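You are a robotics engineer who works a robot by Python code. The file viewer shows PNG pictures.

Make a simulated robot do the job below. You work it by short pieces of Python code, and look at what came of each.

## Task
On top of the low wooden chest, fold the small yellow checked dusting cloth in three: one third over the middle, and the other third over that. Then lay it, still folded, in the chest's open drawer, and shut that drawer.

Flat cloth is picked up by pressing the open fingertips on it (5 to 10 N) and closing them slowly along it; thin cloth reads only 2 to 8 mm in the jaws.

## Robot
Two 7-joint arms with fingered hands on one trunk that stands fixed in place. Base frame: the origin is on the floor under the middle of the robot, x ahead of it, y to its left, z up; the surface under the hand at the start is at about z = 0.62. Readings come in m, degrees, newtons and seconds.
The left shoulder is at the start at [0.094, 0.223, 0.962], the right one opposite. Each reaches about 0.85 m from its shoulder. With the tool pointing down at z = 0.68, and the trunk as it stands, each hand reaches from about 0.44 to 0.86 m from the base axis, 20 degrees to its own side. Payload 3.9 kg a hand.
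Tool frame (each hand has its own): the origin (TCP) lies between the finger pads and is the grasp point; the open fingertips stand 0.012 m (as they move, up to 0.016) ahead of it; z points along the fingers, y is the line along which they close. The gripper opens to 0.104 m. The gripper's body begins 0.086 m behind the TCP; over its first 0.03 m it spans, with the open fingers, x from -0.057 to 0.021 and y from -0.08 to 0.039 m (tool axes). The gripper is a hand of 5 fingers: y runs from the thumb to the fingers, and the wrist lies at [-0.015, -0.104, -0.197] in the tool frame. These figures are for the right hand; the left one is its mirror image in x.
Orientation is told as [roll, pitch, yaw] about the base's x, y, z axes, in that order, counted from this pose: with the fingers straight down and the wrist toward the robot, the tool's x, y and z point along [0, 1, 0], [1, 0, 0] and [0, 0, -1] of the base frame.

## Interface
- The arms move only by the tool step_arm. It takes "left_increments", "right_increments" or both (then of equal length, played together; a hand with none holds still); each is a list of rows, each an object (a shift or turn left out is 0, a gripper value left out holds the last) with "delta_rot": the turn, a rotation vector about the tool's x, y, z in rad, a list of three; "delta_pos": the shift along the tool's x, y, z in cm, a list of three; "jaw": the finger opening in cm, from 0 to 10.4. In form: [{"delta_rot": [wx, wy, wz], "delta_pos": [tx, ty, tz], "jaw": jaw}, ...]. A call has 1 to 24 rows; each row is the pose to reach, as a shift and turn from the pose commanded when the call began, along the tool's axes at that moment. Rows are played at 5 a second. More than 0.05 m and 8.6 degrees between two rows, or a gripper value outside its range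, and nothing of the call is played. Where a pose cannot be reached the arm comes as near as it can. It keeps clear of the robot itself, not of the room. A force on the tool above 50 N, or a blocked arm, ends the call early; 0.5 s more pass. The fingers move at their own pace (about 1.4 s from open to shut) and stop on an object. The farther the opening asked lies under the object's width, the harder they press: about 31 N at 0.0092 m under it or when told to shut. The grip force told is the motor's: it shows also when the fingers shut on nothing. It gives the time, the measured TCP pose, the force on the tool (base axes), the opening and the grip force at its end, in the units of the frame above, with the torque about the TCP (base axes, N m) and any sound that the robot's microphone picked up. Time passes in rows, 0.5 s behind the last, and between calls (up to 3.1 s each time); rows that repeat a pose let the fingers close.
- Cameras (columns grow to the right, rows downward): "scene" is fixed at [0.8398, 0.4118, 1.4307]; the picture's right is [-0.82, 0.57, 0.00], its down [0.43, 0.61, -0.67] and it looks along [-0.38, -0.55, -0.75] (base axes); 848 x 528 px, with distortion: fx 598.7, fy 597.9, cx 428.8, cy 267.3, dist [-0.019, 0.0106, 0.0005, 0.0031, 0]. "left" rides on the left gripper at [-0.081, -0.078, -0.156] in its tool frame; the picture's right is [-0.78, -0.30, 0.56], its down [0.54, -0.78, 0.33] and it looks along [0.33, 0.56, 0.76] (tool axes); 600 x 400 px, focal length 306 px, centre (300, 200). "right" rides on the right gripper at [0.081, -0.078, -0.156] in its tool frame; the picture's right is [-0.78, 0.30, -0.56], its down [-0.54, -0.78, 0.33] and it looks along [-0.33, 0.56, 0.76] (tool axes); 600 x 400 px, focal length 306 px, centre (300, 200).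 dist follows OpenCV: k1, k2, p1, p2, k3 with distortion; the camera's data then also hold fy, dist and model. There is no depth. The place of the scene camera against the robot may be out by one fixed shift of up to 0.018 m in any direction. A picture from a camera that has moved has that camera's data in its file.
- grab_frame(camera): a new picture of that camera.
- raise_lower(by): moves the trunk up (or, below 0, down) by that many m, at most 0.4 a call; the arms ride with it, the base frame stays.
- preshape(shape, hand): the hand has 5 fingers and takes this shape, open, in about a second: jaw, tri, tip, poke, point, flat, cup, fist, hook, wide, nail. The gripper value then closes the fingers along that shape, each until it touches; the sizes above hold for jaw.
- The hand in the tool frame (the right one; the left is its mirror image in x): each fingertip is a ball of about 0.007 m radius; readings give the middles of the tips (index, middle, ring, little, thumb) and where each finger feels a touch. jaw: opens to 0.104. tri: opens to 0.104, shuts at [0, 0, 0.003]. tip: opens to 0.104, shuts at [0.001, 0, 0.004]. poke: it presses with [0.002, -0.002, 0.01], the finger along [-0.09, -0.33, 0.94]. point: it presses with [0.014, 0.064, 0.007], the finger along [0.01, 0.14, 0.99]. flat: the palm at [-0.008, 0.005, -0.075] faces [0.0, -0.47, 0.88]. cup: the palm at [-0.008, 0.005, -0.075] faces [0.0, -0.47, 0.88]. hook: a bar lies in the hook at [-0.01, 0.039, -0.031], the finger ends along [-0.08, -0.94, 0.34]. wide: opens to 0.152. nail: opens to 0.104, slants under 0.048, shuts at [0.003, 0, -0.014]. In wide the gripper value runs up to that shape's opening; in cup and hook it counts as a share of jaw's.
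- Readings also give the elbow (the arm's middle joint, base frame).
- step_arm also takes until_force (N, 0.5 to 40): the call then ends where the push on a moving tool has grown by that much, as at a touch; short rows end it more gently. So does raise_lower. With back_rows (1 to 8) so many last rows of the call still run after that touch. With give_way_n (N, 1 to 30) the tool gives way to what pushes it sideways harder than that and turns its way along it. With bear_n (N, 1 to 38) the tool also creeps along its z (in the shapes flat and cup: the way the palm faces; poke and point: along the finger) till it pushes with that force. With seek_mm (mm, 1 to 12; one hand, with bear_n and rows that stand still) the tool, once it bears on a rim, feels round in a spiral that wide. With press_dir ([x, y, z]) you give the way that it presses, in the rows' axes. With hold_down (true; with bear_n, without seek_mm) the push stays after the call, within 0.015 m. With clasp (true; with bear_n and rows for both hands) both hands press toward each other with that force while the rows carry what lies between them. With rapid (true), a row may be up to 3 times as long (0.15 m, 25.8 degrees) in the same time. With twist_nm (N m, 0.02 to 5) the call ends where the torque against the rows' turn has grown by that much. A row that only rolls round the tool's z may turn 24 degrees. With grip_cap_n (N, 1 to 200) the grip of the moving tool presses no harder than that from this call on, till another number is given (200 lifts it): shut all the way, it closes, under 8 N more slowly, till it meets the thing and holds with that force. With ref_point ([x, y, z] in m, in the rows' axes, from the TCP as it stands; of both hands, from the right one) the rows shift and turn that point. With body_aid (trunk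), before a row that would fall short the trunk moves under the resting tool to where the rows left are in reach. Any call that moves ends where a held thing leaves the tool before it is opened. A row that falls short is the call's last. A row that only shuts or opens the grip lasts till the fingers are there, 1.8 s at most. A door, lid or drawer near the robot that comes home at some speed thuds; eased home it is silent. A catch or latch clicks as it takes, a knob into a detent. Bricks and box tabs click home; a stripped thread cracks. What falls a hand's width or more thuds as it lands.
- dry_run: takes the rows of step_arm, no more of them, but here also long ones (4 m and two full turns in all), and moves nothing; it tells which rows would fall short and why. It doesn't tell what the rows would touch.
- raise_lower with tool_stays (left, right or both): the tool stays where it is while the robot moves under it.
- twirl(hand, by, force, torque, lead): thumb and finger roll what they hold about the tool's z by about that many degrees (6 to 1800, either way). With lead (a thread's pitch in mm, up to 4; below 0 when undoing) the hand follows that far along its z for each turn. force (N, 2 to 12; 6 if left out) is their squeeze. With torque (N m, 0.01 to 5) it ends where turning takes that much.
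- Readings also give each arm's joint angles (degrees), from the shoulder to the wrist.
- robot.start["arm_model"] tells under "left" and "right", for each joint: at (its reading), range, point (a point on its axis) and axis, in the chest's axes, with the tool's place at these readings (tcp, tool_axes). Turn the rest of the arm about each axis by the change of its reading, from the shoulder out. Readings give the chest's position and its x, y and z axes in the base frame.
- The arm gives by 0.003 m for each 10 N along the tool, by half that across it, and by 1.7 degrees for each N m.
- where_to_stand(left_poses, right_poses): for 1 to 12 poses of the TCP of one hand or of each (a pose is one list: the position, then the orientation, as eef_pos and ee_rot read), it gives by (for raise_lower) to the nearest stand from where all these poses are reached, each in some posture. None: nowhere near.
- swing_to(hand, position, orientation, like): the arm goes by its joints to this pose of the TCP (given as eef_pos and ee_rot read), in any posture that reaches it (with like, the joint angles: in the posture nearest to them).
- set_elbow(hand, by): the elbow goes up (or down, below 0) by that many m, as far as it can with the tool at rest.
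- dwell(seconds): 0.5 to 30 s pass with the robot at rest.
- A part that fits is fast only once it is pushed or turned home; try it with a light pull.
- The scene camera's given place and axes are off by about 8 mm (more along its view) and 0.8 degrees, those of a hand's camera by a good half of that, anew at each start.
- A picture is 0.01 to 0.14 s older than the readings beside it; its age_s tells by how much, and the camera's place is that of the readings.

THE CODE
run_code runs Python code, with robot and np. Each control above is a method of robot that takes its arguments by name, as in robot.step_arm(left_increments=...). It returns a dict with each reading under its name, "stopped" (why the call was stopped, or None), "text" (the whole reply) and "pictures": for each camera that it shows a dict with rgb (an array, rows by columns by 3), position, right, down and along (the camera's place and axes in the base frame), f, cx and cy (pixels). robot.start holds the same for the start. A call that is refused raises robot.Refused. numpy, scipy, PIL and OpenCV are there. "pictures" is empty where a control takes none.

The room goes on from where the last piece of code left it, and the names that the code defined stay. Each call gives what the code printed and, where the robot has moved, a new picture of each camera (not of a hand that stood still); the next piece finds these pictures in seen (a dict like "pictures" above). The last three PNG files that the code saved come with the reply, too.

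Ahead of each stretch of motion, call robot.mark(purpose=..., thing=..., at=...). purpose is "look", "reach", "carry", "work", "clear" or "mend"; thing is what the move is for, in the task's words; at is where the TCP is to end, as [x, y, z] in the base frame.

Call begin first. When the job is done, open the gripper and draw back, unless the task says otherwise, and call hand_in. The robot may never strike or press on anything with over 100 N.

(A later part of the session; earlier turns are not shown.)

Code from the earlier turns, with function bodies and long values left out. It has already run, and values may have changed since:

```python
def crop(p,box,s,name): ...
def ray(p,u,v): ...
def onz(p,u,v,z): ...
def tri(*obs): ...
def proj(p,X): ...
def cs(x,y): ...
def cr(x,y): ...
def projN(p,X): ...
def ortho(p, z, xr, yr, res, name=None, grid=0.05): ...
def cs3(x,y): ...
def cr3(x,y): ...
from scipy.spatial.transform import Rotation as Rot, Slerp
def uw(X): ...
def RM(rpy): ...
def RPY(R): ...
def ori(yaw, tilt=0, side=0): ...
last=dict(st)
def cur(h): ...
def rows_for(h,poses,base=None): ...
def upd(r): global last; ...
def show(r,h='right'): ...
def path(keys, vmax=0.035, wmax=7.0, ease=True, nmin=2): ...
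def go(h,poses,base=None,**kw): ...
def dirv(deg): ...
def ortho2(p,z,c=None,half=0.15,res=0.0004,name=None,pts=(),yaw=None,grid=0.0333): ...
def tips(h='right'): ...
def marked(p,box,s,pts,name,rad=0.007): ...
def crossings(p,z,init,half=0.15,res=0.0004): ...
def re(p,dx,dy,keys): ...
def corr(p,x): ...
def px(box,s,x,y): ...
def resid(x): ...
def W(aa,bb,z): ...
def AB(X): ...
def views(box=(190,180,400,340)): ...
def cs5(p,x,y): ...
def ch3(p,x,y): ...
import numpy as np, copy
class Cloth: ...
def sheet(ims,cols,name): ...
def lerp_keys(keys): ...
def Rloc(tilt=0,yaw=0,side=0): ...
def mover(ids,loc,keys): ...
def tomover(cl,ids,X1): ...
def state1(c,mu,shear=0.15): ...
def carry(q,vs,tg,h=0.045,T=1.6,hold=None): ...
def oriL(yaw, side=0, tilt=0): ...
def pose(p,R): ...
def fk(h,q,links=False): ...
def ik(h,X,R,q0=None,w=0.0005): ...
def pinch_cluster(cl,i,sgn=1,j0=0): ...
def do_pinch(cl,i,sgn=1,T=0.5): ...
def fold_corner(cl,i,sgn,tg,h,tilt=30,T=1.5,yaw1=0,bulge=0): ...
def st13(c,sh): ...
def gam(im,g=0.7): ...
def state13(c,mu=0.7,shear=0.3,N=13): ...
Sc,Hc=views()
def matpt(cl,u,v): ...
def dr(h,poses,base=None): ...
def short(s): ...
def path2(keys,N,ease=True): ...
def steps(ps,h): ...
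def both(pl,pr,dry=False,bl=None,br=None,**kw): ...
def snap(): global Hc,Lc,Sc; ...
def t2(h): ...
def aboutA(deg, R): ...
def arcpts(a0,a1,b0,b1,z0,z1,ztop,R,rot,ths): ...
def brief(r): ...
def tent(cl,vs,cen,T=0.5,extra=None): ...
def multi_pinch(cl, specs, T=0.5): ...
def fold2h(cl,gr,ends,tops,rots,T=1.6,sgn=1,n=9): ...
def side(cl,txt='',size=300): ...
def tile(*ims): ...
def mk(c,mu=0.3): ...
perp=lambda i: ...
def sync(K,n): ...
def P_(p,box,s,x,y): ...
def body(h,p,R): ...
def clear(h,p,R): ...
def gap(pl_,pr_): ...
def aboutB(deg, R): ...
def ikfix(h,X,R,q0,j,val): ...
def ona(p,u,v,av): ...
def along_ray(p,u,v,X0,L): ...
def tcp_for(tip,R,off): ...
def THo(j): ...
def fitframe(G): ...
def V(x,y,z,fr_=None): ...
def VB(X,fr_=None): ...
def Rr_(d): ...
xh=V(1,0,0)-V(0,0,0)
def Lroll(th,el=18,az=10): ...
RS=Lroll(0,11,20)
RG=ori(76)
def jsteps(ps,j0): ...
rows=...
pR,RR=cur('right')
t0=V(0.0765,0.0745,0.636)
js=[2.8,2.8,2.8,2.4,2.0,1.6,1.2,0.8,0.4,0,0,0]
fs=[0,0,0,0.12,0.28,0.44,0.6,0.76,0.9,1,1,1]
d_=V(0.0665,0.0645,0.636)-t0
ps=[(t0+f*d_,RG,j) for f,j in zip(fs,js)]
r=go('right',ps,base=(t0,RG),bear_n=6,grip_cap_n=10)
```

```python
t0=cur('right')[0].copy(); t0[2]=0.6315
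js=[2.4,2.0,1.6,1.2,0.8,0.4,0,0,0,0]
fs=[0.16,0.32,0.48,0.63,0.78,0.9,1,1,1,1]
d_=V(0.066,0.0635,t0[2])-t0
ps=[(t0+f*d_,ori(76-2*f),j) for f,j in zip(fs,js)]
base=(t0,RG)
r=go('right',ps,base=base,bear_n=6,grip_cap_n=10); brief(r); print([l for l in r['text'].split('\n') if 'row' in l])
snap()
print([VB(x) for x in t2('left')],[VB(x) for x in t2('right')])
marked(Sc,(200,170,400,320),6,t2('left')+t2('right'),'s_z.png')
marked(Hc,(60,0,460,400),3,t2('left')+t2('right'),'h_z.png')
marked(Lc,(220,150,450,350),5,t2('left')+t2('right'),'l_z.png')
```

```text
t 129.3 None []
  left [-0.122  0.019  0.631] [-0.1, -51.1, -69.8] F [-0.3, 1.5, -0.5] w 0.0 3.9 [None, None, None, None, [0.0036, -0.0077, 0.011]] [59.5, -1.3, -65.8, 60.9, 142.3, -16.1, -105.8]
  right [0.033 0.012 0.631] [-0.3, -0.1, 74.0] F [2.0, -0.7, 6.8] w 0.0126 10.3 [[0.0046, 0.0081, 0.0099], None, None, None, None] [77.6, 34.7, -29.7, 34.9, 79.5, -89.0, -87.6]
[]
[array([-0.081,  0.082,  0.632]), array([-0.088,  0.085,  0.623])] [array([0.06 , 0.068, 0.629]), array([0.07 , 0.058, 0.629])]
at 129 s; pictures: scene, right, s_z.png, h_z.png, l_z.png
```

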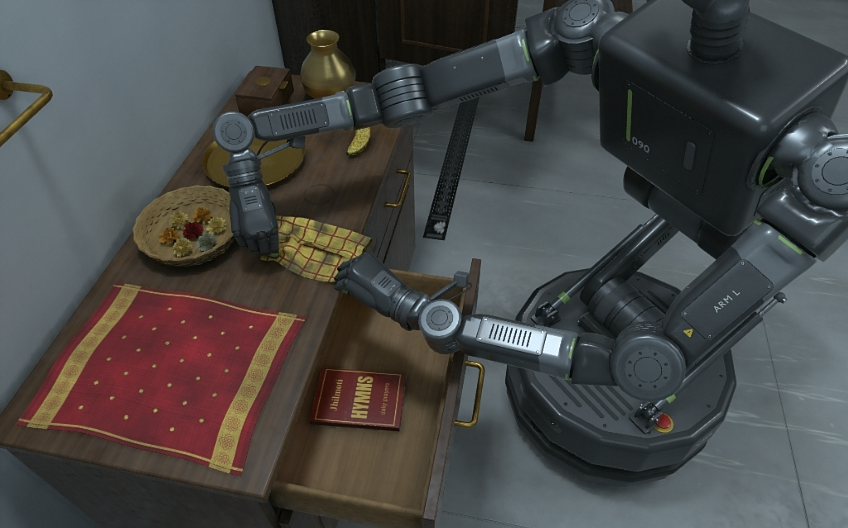

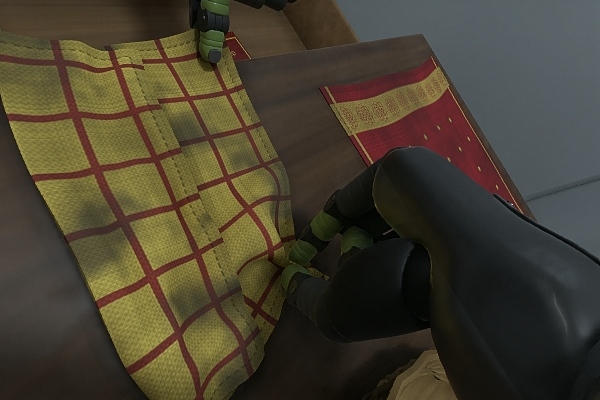

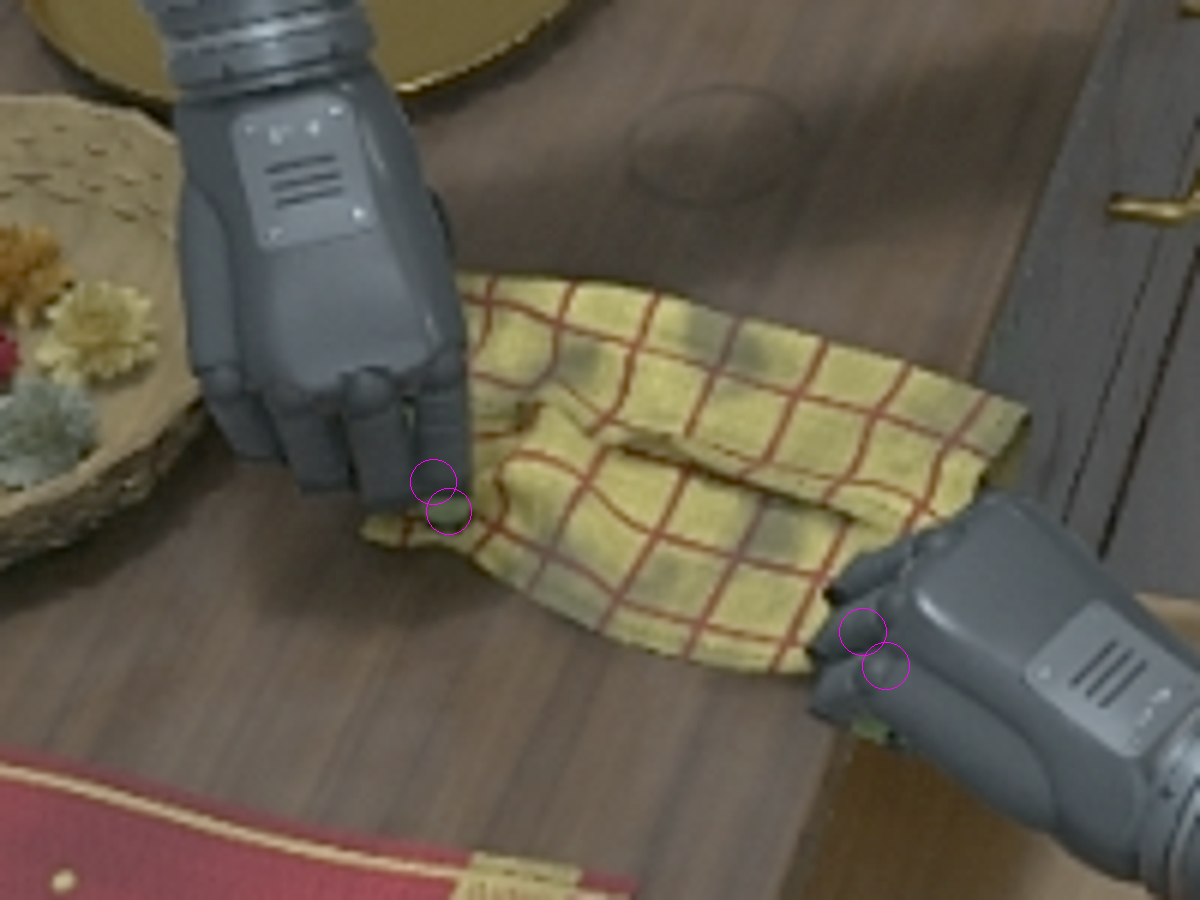

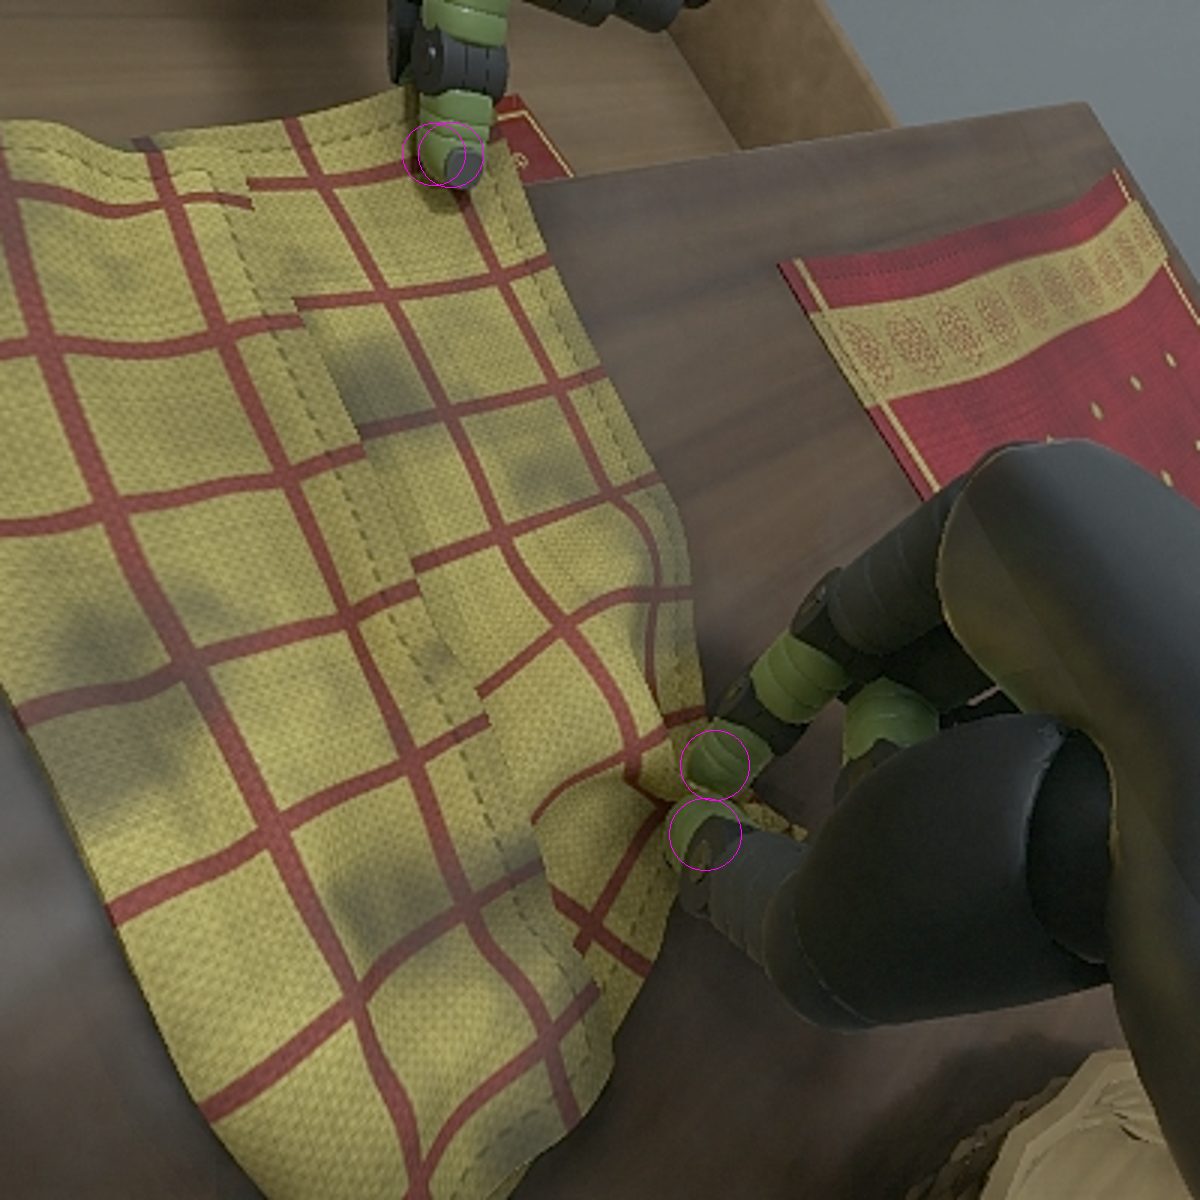

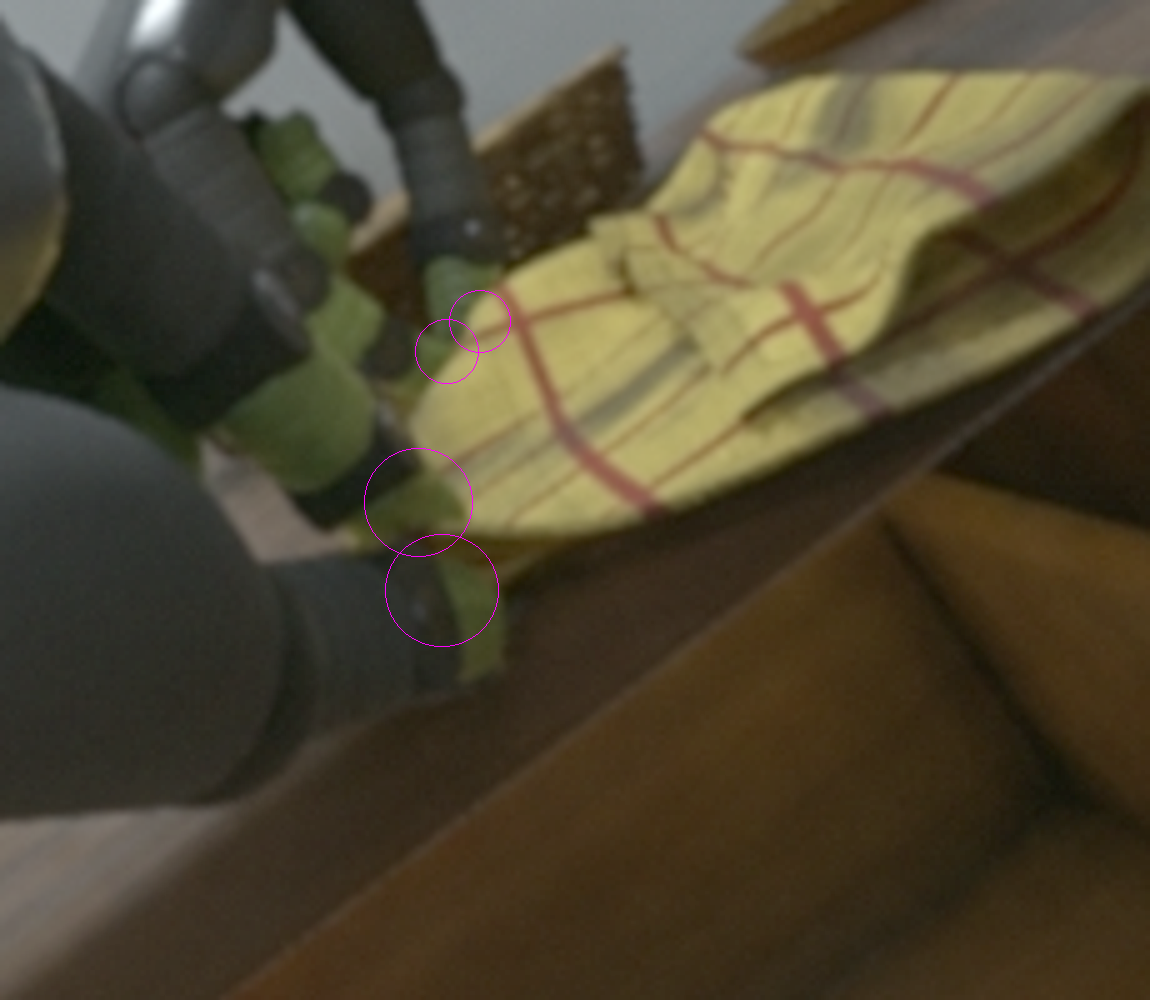

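```python
pL,RL=cur('left'); pR,RR=cur('right'); print(VB(pL),VB(pR))
def Rx(d,R): return Rot.from_rotvec(xh*np.radians(d)).as_matrix()@R
KL=[(pL,RL),(V(-0.087,0.075,0.648),Lroll(24,13,20)),(V(-0.087,0.059,0.662),Lroll(51,15,19)),(V(-0.087,0.039,0.668),Lroll(79,17,18)),(V(-0.087,0.017,0.665),Lroll(106,19,17)),(V(-0.087,-0.002,0.656),Lroll(130,20,16))]
KR=[(pR,RR),(V(0.065,0.058,0.644),Rx(8,RR)),(V(0.065,0.047,0.654),Rx(19,RR)),(V(0.065,0.033,0.659),Rx(31,RR)),(V(0.065,0.018,0.658),Rx(42,RR)),(V(0.065,0.004,0.653),Rx(50,RR))]
pl=sync(KL,4); pr=sync(KR,4)
print(dr('left',pl),dr('right',pr),steps(pl,'left'),steps(pr,'right'))
print([round(float(np.linalg.norm(x[0]-y[0])),3) for x,y in zip(pl,pr)])
print([clear('left',*x)[0] for x in pl[3::4]],[clear('right',*x)[0] for x in pr[3::4]],[gap(x,y) for x,y in zip(pl[3::4],pr[3::4])])
for x in pl[3::4]: print({k:uw(v[0]) for k,v in body('left',*x).items() if k in('wrist','cam','idx pip')})
```

```text
[-0.087  0.085  0.631] [0.066 0.063 0.631]
every row is in reach |  every row is in reach |  [0.006 6.953] [0.004 3.   ]
[0.154, 0.154, 0.153, 0.153, 0.153, 0.153, 0.153, 0.153, 0.153, 0.153, 0.152, 0.152, 0.152, 0.152, 0.152, 0.152, 0.152, 0.152, 0.152, 0.152]
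[(0.024, 'top th ip'), (0.037, 'top th ip'), (0.042, 'top idx dip'), (0.031, 'top idx dip'), (0.018, 'top idx dip')] [(0.028, 'top idx dip'), (0.035, 'top th ip'), (0.034, 'top th ip'), (0.028, 'top th ip'), (0.019, 'top th ip')] [(0.111, 'idx tip', 'idx pip'), (0.112, 'idx tip', 'idx pip'), (0.114, 'idx tip', 'idx pip'), (0.115, 'idx tip', 'idx pip'), (0.116, 'th tip', 'idx pip')]
{'idx pip': array([0.561, 0.196, 0.693]), 'wrist': array([0.388, 0.317, 0.704]), 'cam': array([0.387, 0.22 , 0.659])}
{'idx pip': array([0.551, 0.166, 0.692]), 'wrist': array([0.387, 0.293, 0.731]), 'cam': array([0.387, 0.223, 0.649])}
{'idx pip': array([0.542, 0.141, 0.677]), 'wrist': array([0.384, 0.262, 0.747]), 'cam': array([0.393, 0.234, 0.644])}
{'idx pip': array([0.536, 0.124, 0.654]), 'wrist': array([0.381, 0.229, 0.751]), 'cam': array([0.404, 0.245, 0.647])}
{'idx pip': array([0.534, 0.117, 0.63 ]), 'wrist': array([0.377, 0.201, 0.743]), 'cam': array([0.416, 0.249, 0.655])}
at 129 s; pictures: scene
```

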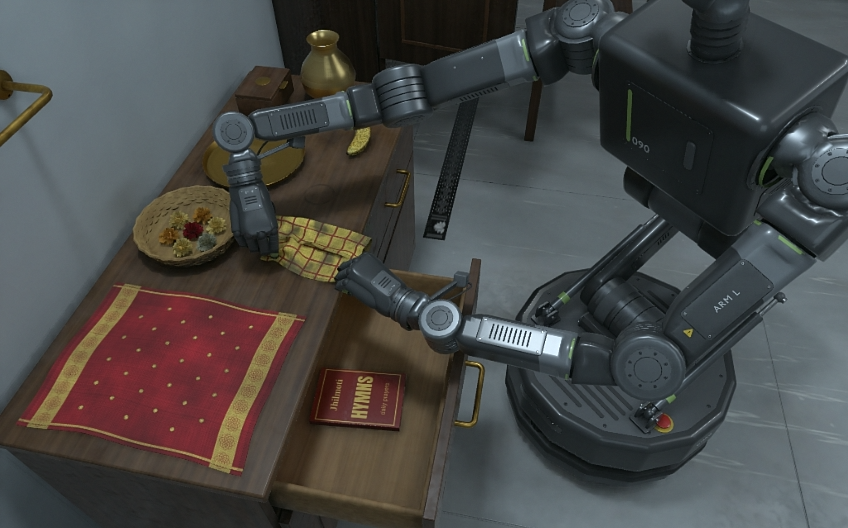

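```python
robot.mark(purpose='work',thing='second third of the yellow checked dusting cloth',at=pr[-1][0].tolist())
r=both(pl[:13],pr[:13]); brief(r); print([l for l in r['text'].split('\n') if 'row' in l])
snap()
print([VB(x) for x in t2('left')],[VB(x) for x in t2('right')])
marked(Sc,(200,170,400,320),6,t2('left')+t2('right'),'s_z.png')
marked(Hc,(60,0,460,400),3,t2('left')+t2('right'),'h_z.png')
marked(Lc,(200,130,500,400),4,t2('left')+t2('right'),'l_z.png')
```

```text
t 132.4 None []
  left [-0.116 -0.032  0.668] [72.5, 4.4, -129.6] F [-0.4, -0.2, -0.8] w 0.0 4.6 None [94.3, -3.8, -113.4, 77.5, 129.4, 11.5, -128.0]
  right [ 0.036 -0.024  0.656] [-20.3, -27.6, 79.0] F [0.2, -0.2, -0.7] w 0.0122 9.8 None [54.4, 42.7, -5.6, 50.8, 103.6, -85.1, -104.3]
[]
[array([-0.083,  0.03 ,  0.664]), array([-0.084,  0.042,  0.666])] [array([0.059, 0.032, 0.657]), array([0.069, 0.024, 0.652])]
at 132 s; pictures: scene, right, left, s_z.png, h_z.png, l_z.png
```

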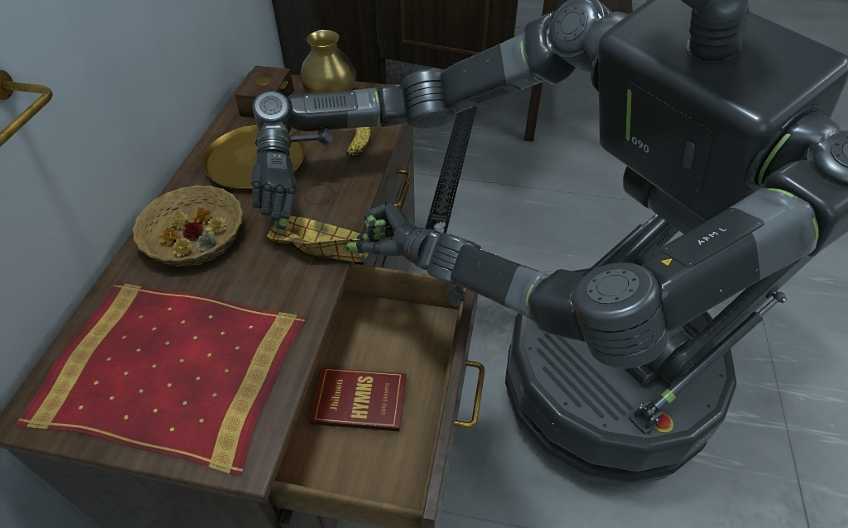

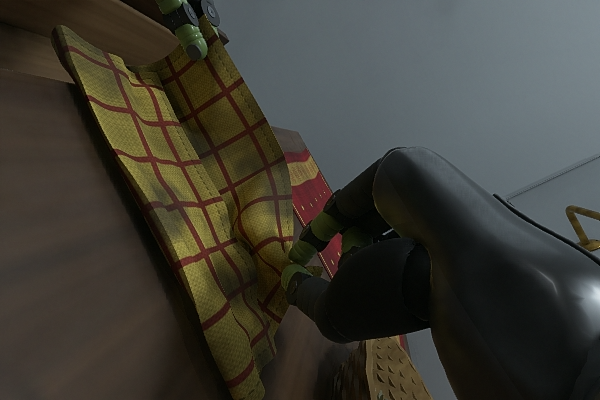

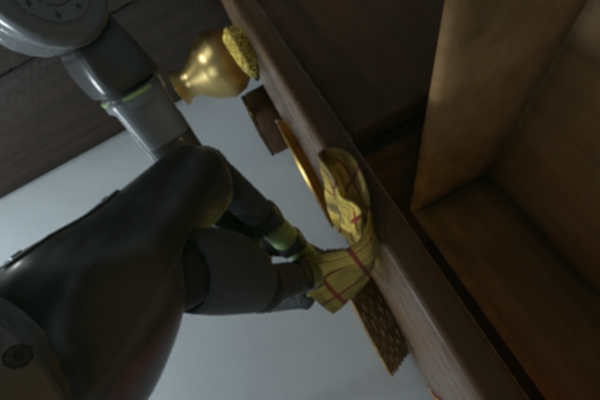

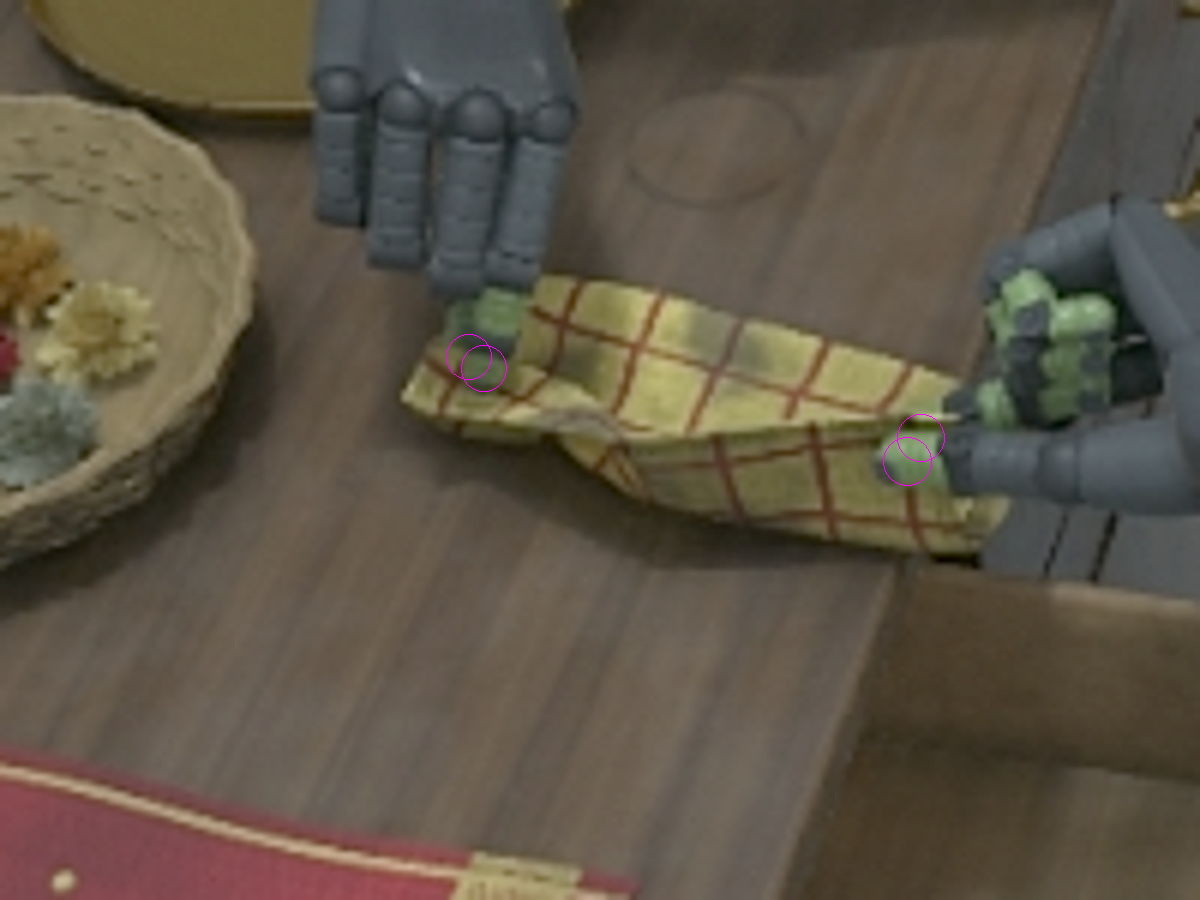

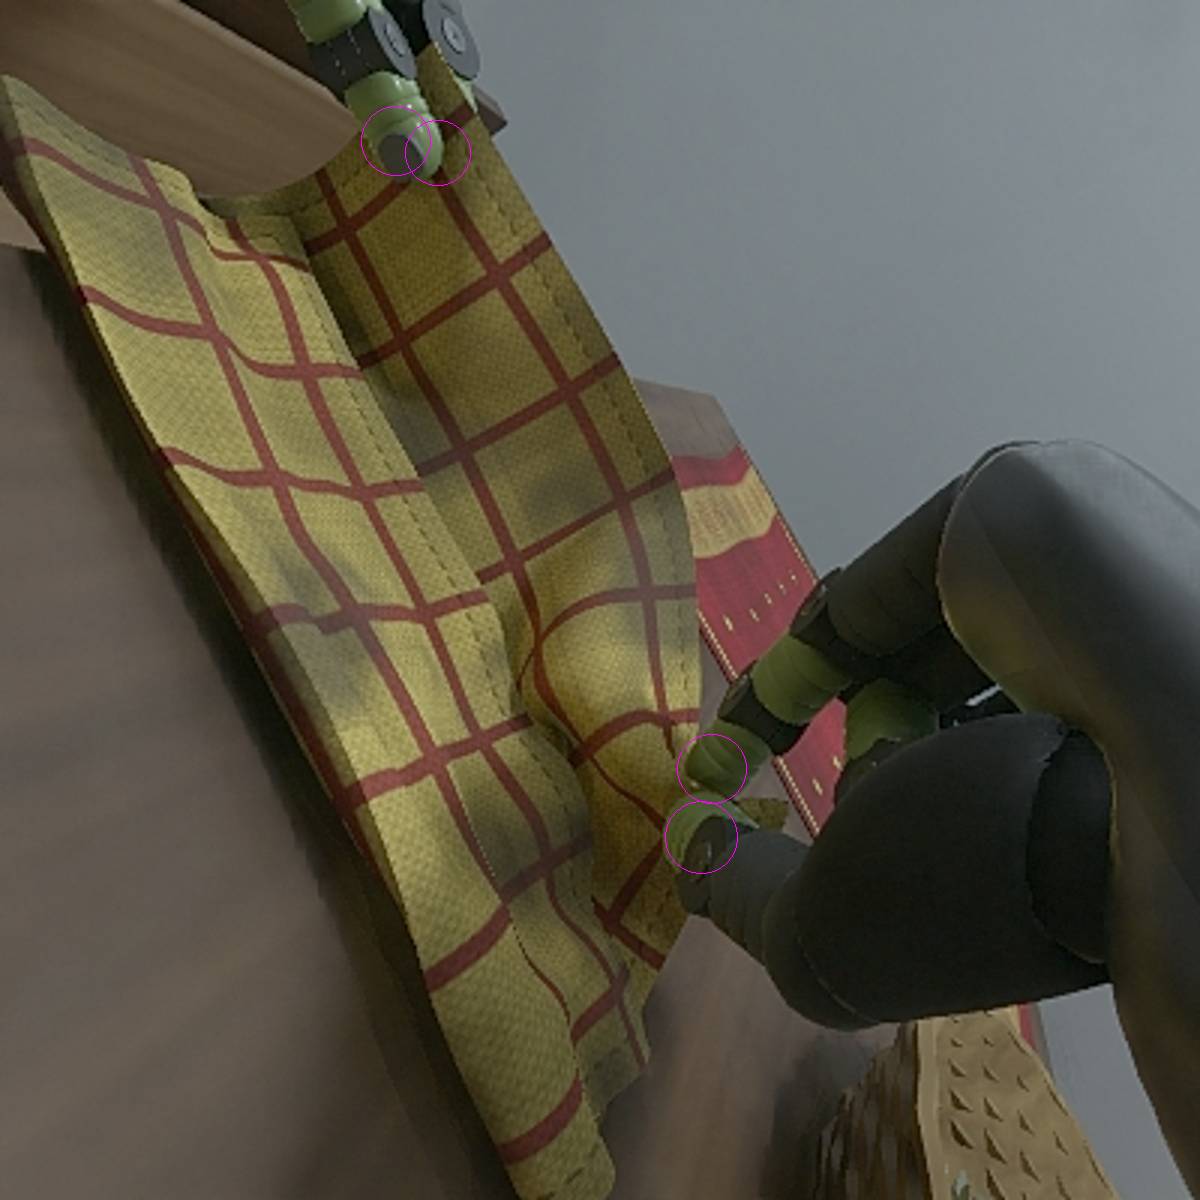

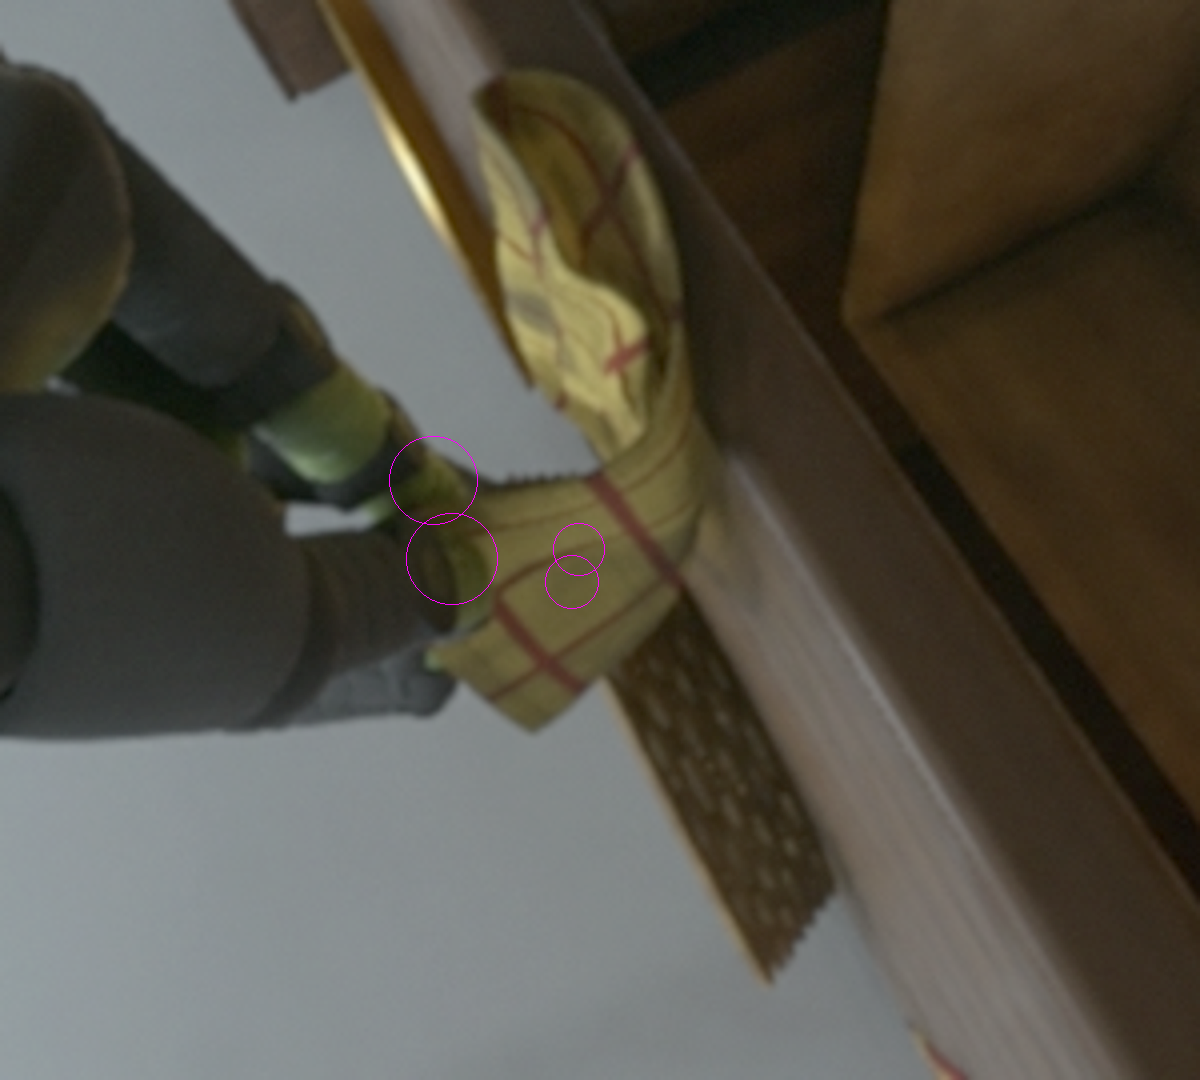

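```python
pl2,pr2=pl[13:],pr[13:]
print(dr('left',pl2)); print(dr('right',pr2)); print(last['left_elbow'])
```

```text
every row is in reach | 
every row is in reach | 
[0.4098, 0.1807, 0.8806]
at 132 s; pictures: scene
```

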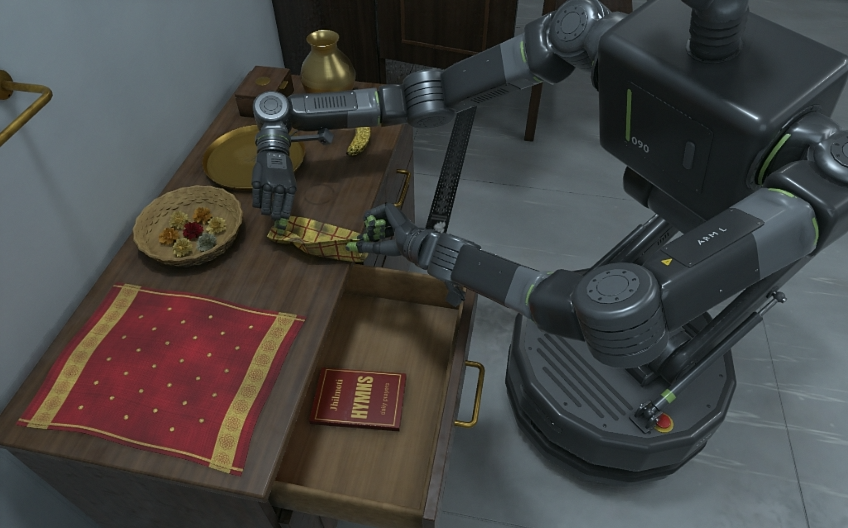

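```python
r=both(pl2,pr2); brief(r); print([l for l in r['text'].split('\n') if 'row' in l])
snap()
print([VB(x) for x in t2('left')],[VB(x) for x in t2('right')])
marked(Sc,(230,180,410,300),6,t2('left')+t2('right'),'s_z.png')
marked(Hc,(60,0,460,400),3,t2('left')+t2('right'),'h_z.png')
marked(Lc,(200,130,500,400),4,t2('left')+t2('right'),'l_z.png')
```

```text
t 134.3 None []
  left [-0.112 -0.069  0.656] [88.6, 43.9, -135.6] F [-0.2, -0.7, 0.0] w 0.0 4.4 None [104.8, -16.6, -130.5, 78.7, 153.0, 22.2, -172.6]
  right [ 0.038 -0.047  0.653] [-33.5, -39.7, 86.3] F [0.6, -0.3, -0.5] w 0.0122 9.5 None [49.0, 40.8, 4.0, 43.8, 113.8, -89.9, -119.7]
[]
[array([-0.082, -0.004,  0.651]), array([-0.082,  0.004,  0.661])] [array([0.059, 0.008, 0.655]), array([0.069, 0.002, 0.648])]
at 135 s; pictures: scene, right, left, s_z.png, h_z.png, l_z.png
```

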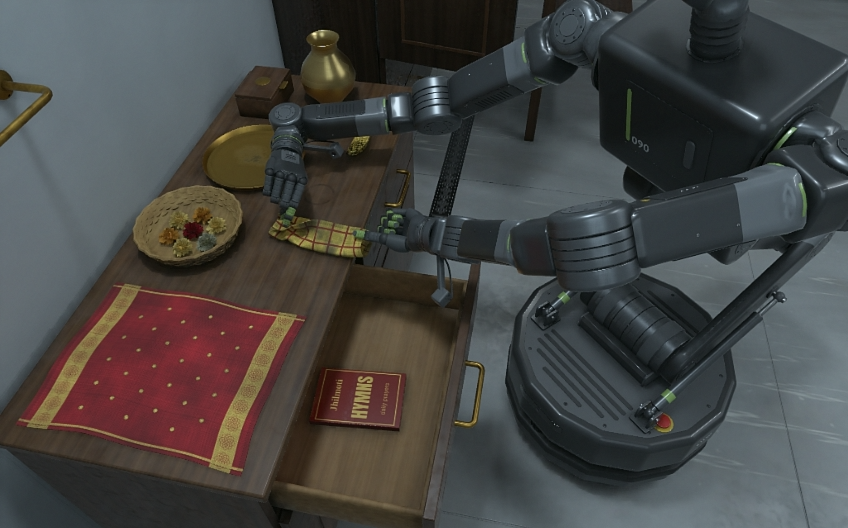

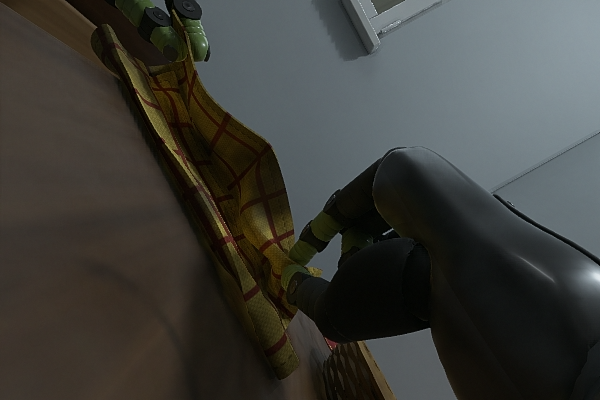

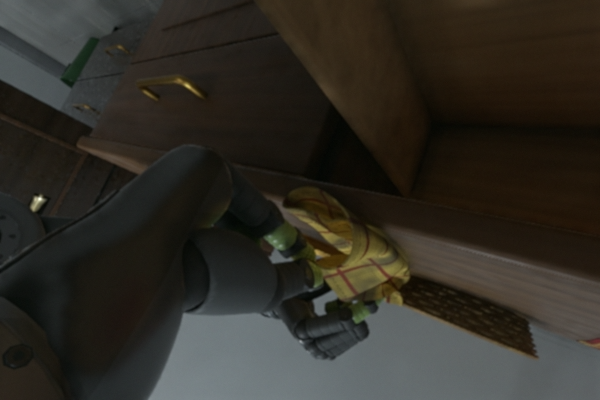

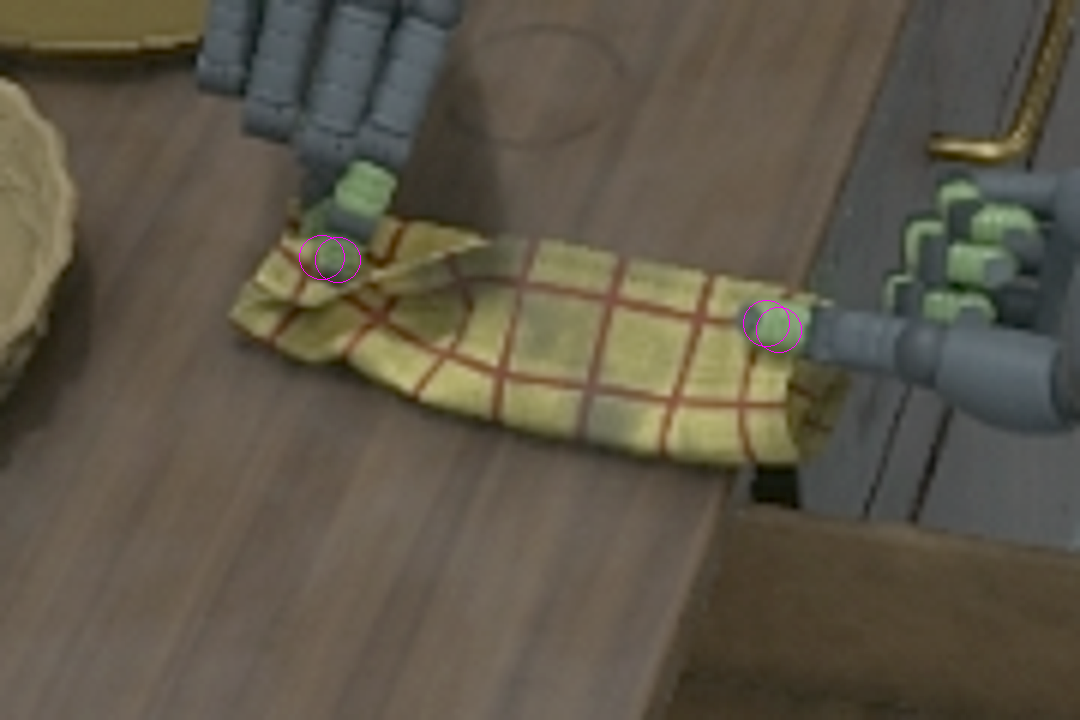

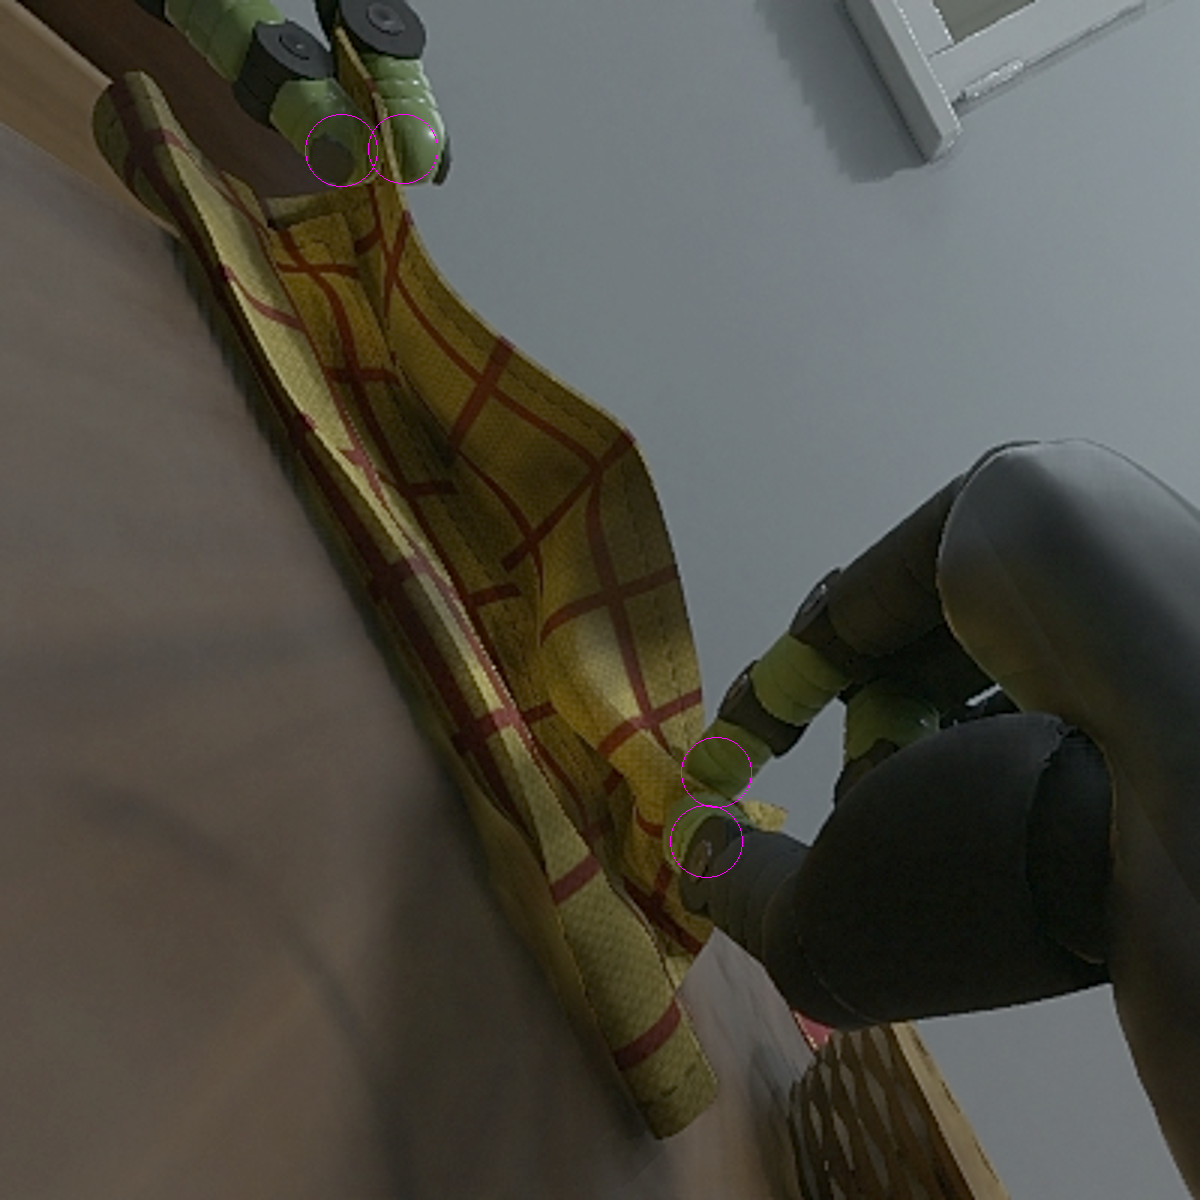

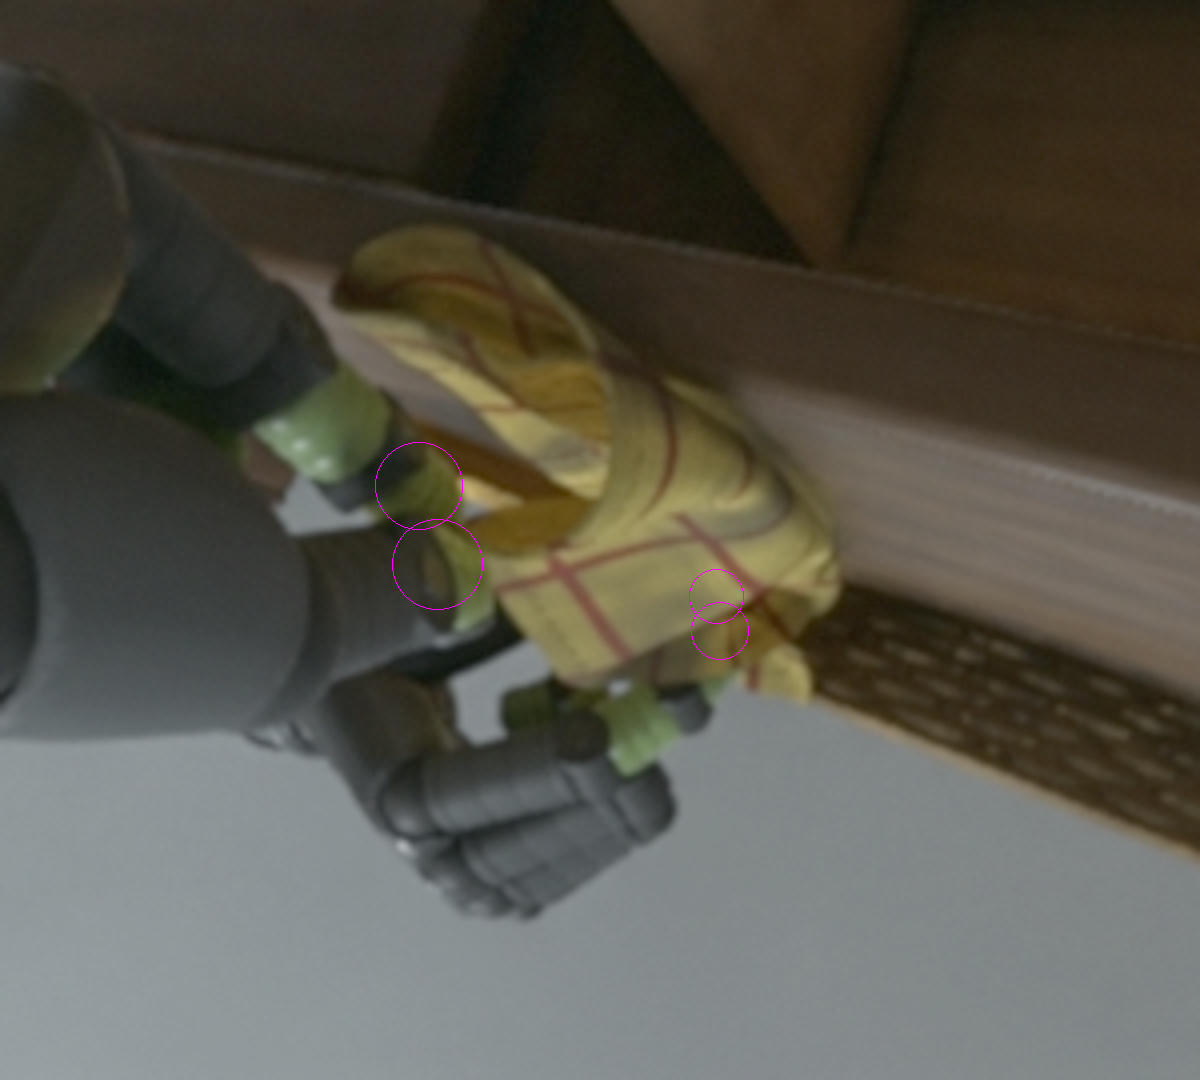

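```python
bh=(60,0,460,400); bs2=(230,180,410,300)
for k,h,s in [('L1 s186',(392,275),(700,318)),('L2 s186',(492,385),(613,298)),('L3 s186',(597,465),(527,283)),('L4 s186',(612,595),(455,265)),('L5 s186',(648,722),(372,270)),
 ('L1 e',(405,213),(712,277)),('L2 e',(505,340),(622,260)),('L3 e',(632,440),(533,241)),('L4 e',(677,572),(470,238)),
 ('L2 s157',(455,448),(593,387)),('L3 s157',(535,537),(503,372)),('L4 s157',(545,640),(448,350))]:
    X,e=tri(P_(Hc,bh,3,*h),P_(Sc,bs2,6,*s)); print(k,VB(X),e)
print('cam',VB(Hc['position']))
def onx(p,u,v,xv):
    o,d=ray(p,u,v); return o+d*(xv-VB(o)[0])/(d@xh)
for nm,xy,xv in [('f1 L6 top',(675,1005),0.083),('f1 L6 out',(620,1062),0.085),('f1 L5 top',(592,865),0.058),('f1 L5 out',(553,895),0.058),('f1 L4',(500,718),0.031),('f1 L4 low',(460,742),0.031),('f1 far end',(662,1138),0.098)]:
    print(nm,VB(onx(*P_(Hc,bh,3,*xy),xv)))
for xy in [(665,455),(583,440),(497,420),(418,397),(348,353),(275,345)]: print([VB(onz(*P_(Sc,bs2,6,*xy),z)) for z in (0.628,0.635)])
```

```text
L1 s186 [-0.055 -0.005  0.648] [0.0001, 0.0001]
L2 s186 [-0.029 -0.     0.654] [0.0001, 0.0001]
L3 s186 [-0.007  0.01   0.664] [0.0006, 0.0006]
L4 s186 [0.02  0.001 0.656] [0.0023, 0.0023]
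L5 s186 [0.046 0.006 0.65 ] [0.0033, 0.0033]
L1 e [-0.057 -0.015  0.657] [0.001, 0.001]
L2 e [-0.03  -0.011  0.661] [0.0011, 0.0011]
L3 e [-0.006  0.     0.673] [0.0004, 0.0004]
L4 e [ 0.019 -0.002  0.667] [0.0019, 0.0019]
L2 s157 [-0.029  0.023  0.638] [0.0003, 0.0003]
L3 s157 [-0.004  0.029  0.644] [0.0006, 0.0006]
L4 s157 [0.019 0.019 0.637] [0.0013, 0.0013]
cam [ 0.036 -0.178  0.67 ]
f1 L6 top [ 0.083 -0.031  0.635]
f1 L6 out [ 0.085 -0.035  0.625]
f1 L5 top [ 0.058 -0.028  0.633]
f1 L5 out [ 0.058 -0.035  0.628]
f1 L4 [ 0.031 -0.055  0.638]
f1 L4 low [ 0.031 -0.049  0.631]
f1 far end [ 0.098 -0.036  0.625]
[array([-0.057,  0.035,  0.628]), array([-0.06 ,  0.041,  0.635])]
[array([-0.03 ,  0.036,  0.628]), array([-0.034,  0.042,  0.635])]
[array([-0.001,  0.036,  0.628]), array([-0.005,  0.041,  0.635])]
[array([0.026, 0.033, 0.628]), array([0.022, 0.039, 0.635])]
[array([0.055, 0.021, 0.628]), array([0.051, 0.027, 0.635])]
[array([0.079, 0.024, 0.628]), array([0.075, 0.03 , 0.635])]
at 135 s; pictures: none, as the robot has not moved
```

```python
pR,RR=cur('right'); print(VB(pR))
ps=[(V(0.065,0.004,0.654),RR,1.6),(V(0.065,0.003,0.655),RR,2.2),(V(0.066,0.001,0.656),RR,2.6),(V(0.070,-0.006,0.658),RR,2.6),(V(0.077,-0.017,0.661),RR,2.6),(V(0.085,-0.030,0.666),RR,2.6),(V(0.092,-0.043,0.673),RR,2.6),(V(0.096,-0.053,0.682),RR,2.6),(V(0.097,-0.059,0.690),RR,2.6)]
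print(dr('right',ps),[clear('right',*x[:2])[0] for x in ps])
robot.mark(purpose='clear',thing='far corner of the yellow checked dusting cloth',at=ps[-1][0].tolist())
```

```text
[0.065 0.004 0.653]
every row is in reach |  [(0.02, 'top th ip'), (0.021, 'top th ip'), (0.022, 'top th ip'), (0.024, 'top th ip'), (0.027, 'top th ip'), (0.032, 'top th ip'), (0.039, 'top th ip'), (0.048, 'top th ip'), (0.056, 'top th ip')]
at 135 s; pictures: scene
```

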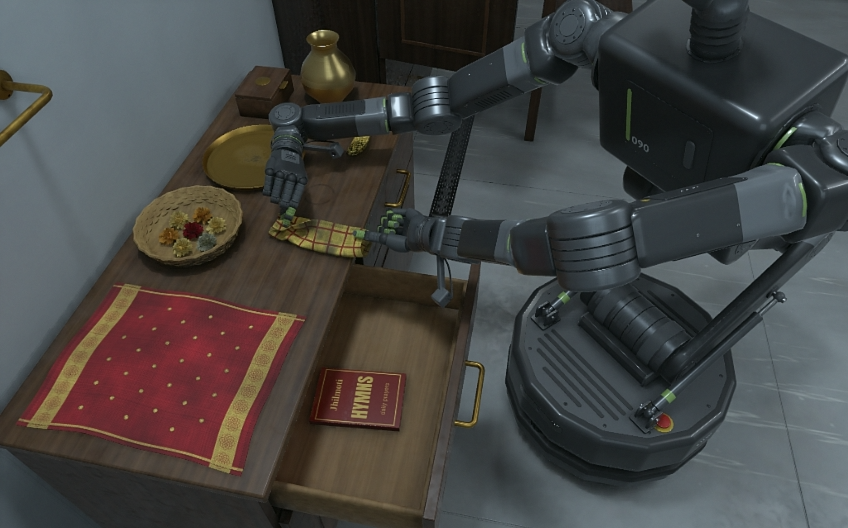

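```python
ps=[(p+np.array([0,0,min(0.003,0.001*i)]),R,j) for i,(p,R,j) in enumerate(ps)]
r=go('right',ps); brief(r); print([l for l in r['text'].split('\n') if 'row' in l])
snap()
print([VB(x) for x in t2('left')],[VB(x) for x in t2('right')])
marked(Sc,(230,180,410,300),6,t2('left')+t2('right'),'s_z.png')
marked(Hc,(60,0,460,400),3,t2('left')+t2('right'),'h_z.png')
marked(Lc,(200,130,500,400),4,t2('left')+t2('right'),'l_z.png')
```

```text
t 136.7 None []
  left [-0.112 -0.069  0.656] [88.4, 43.8, -135.8] F [0.2, 0.4, 0.8] w 0.0 4.7 None [104.8, -16.6, -130.5, 78.7, 153.0, 22.1, -172.5]
  right [ 0.076 -0.107  0.694] [-33.4, -39.8, 86.1] F [-0.5, 0.3, -0.4] w 0.0267 0.0 None [54.0, 47.6, 5.4, 35.7, 114.1, -98.9, -120.1]
[]
[array([-0.082, -0.004,  0.651]), array([-0.082,  0.004,  0.661])] [array([ 0.086, -0.045,  0.703]), array([ 0.108, -0.069,  0.678])]
at 137 s; pictures: scene, right, s_z.png, h_z.png, l_z.png
```

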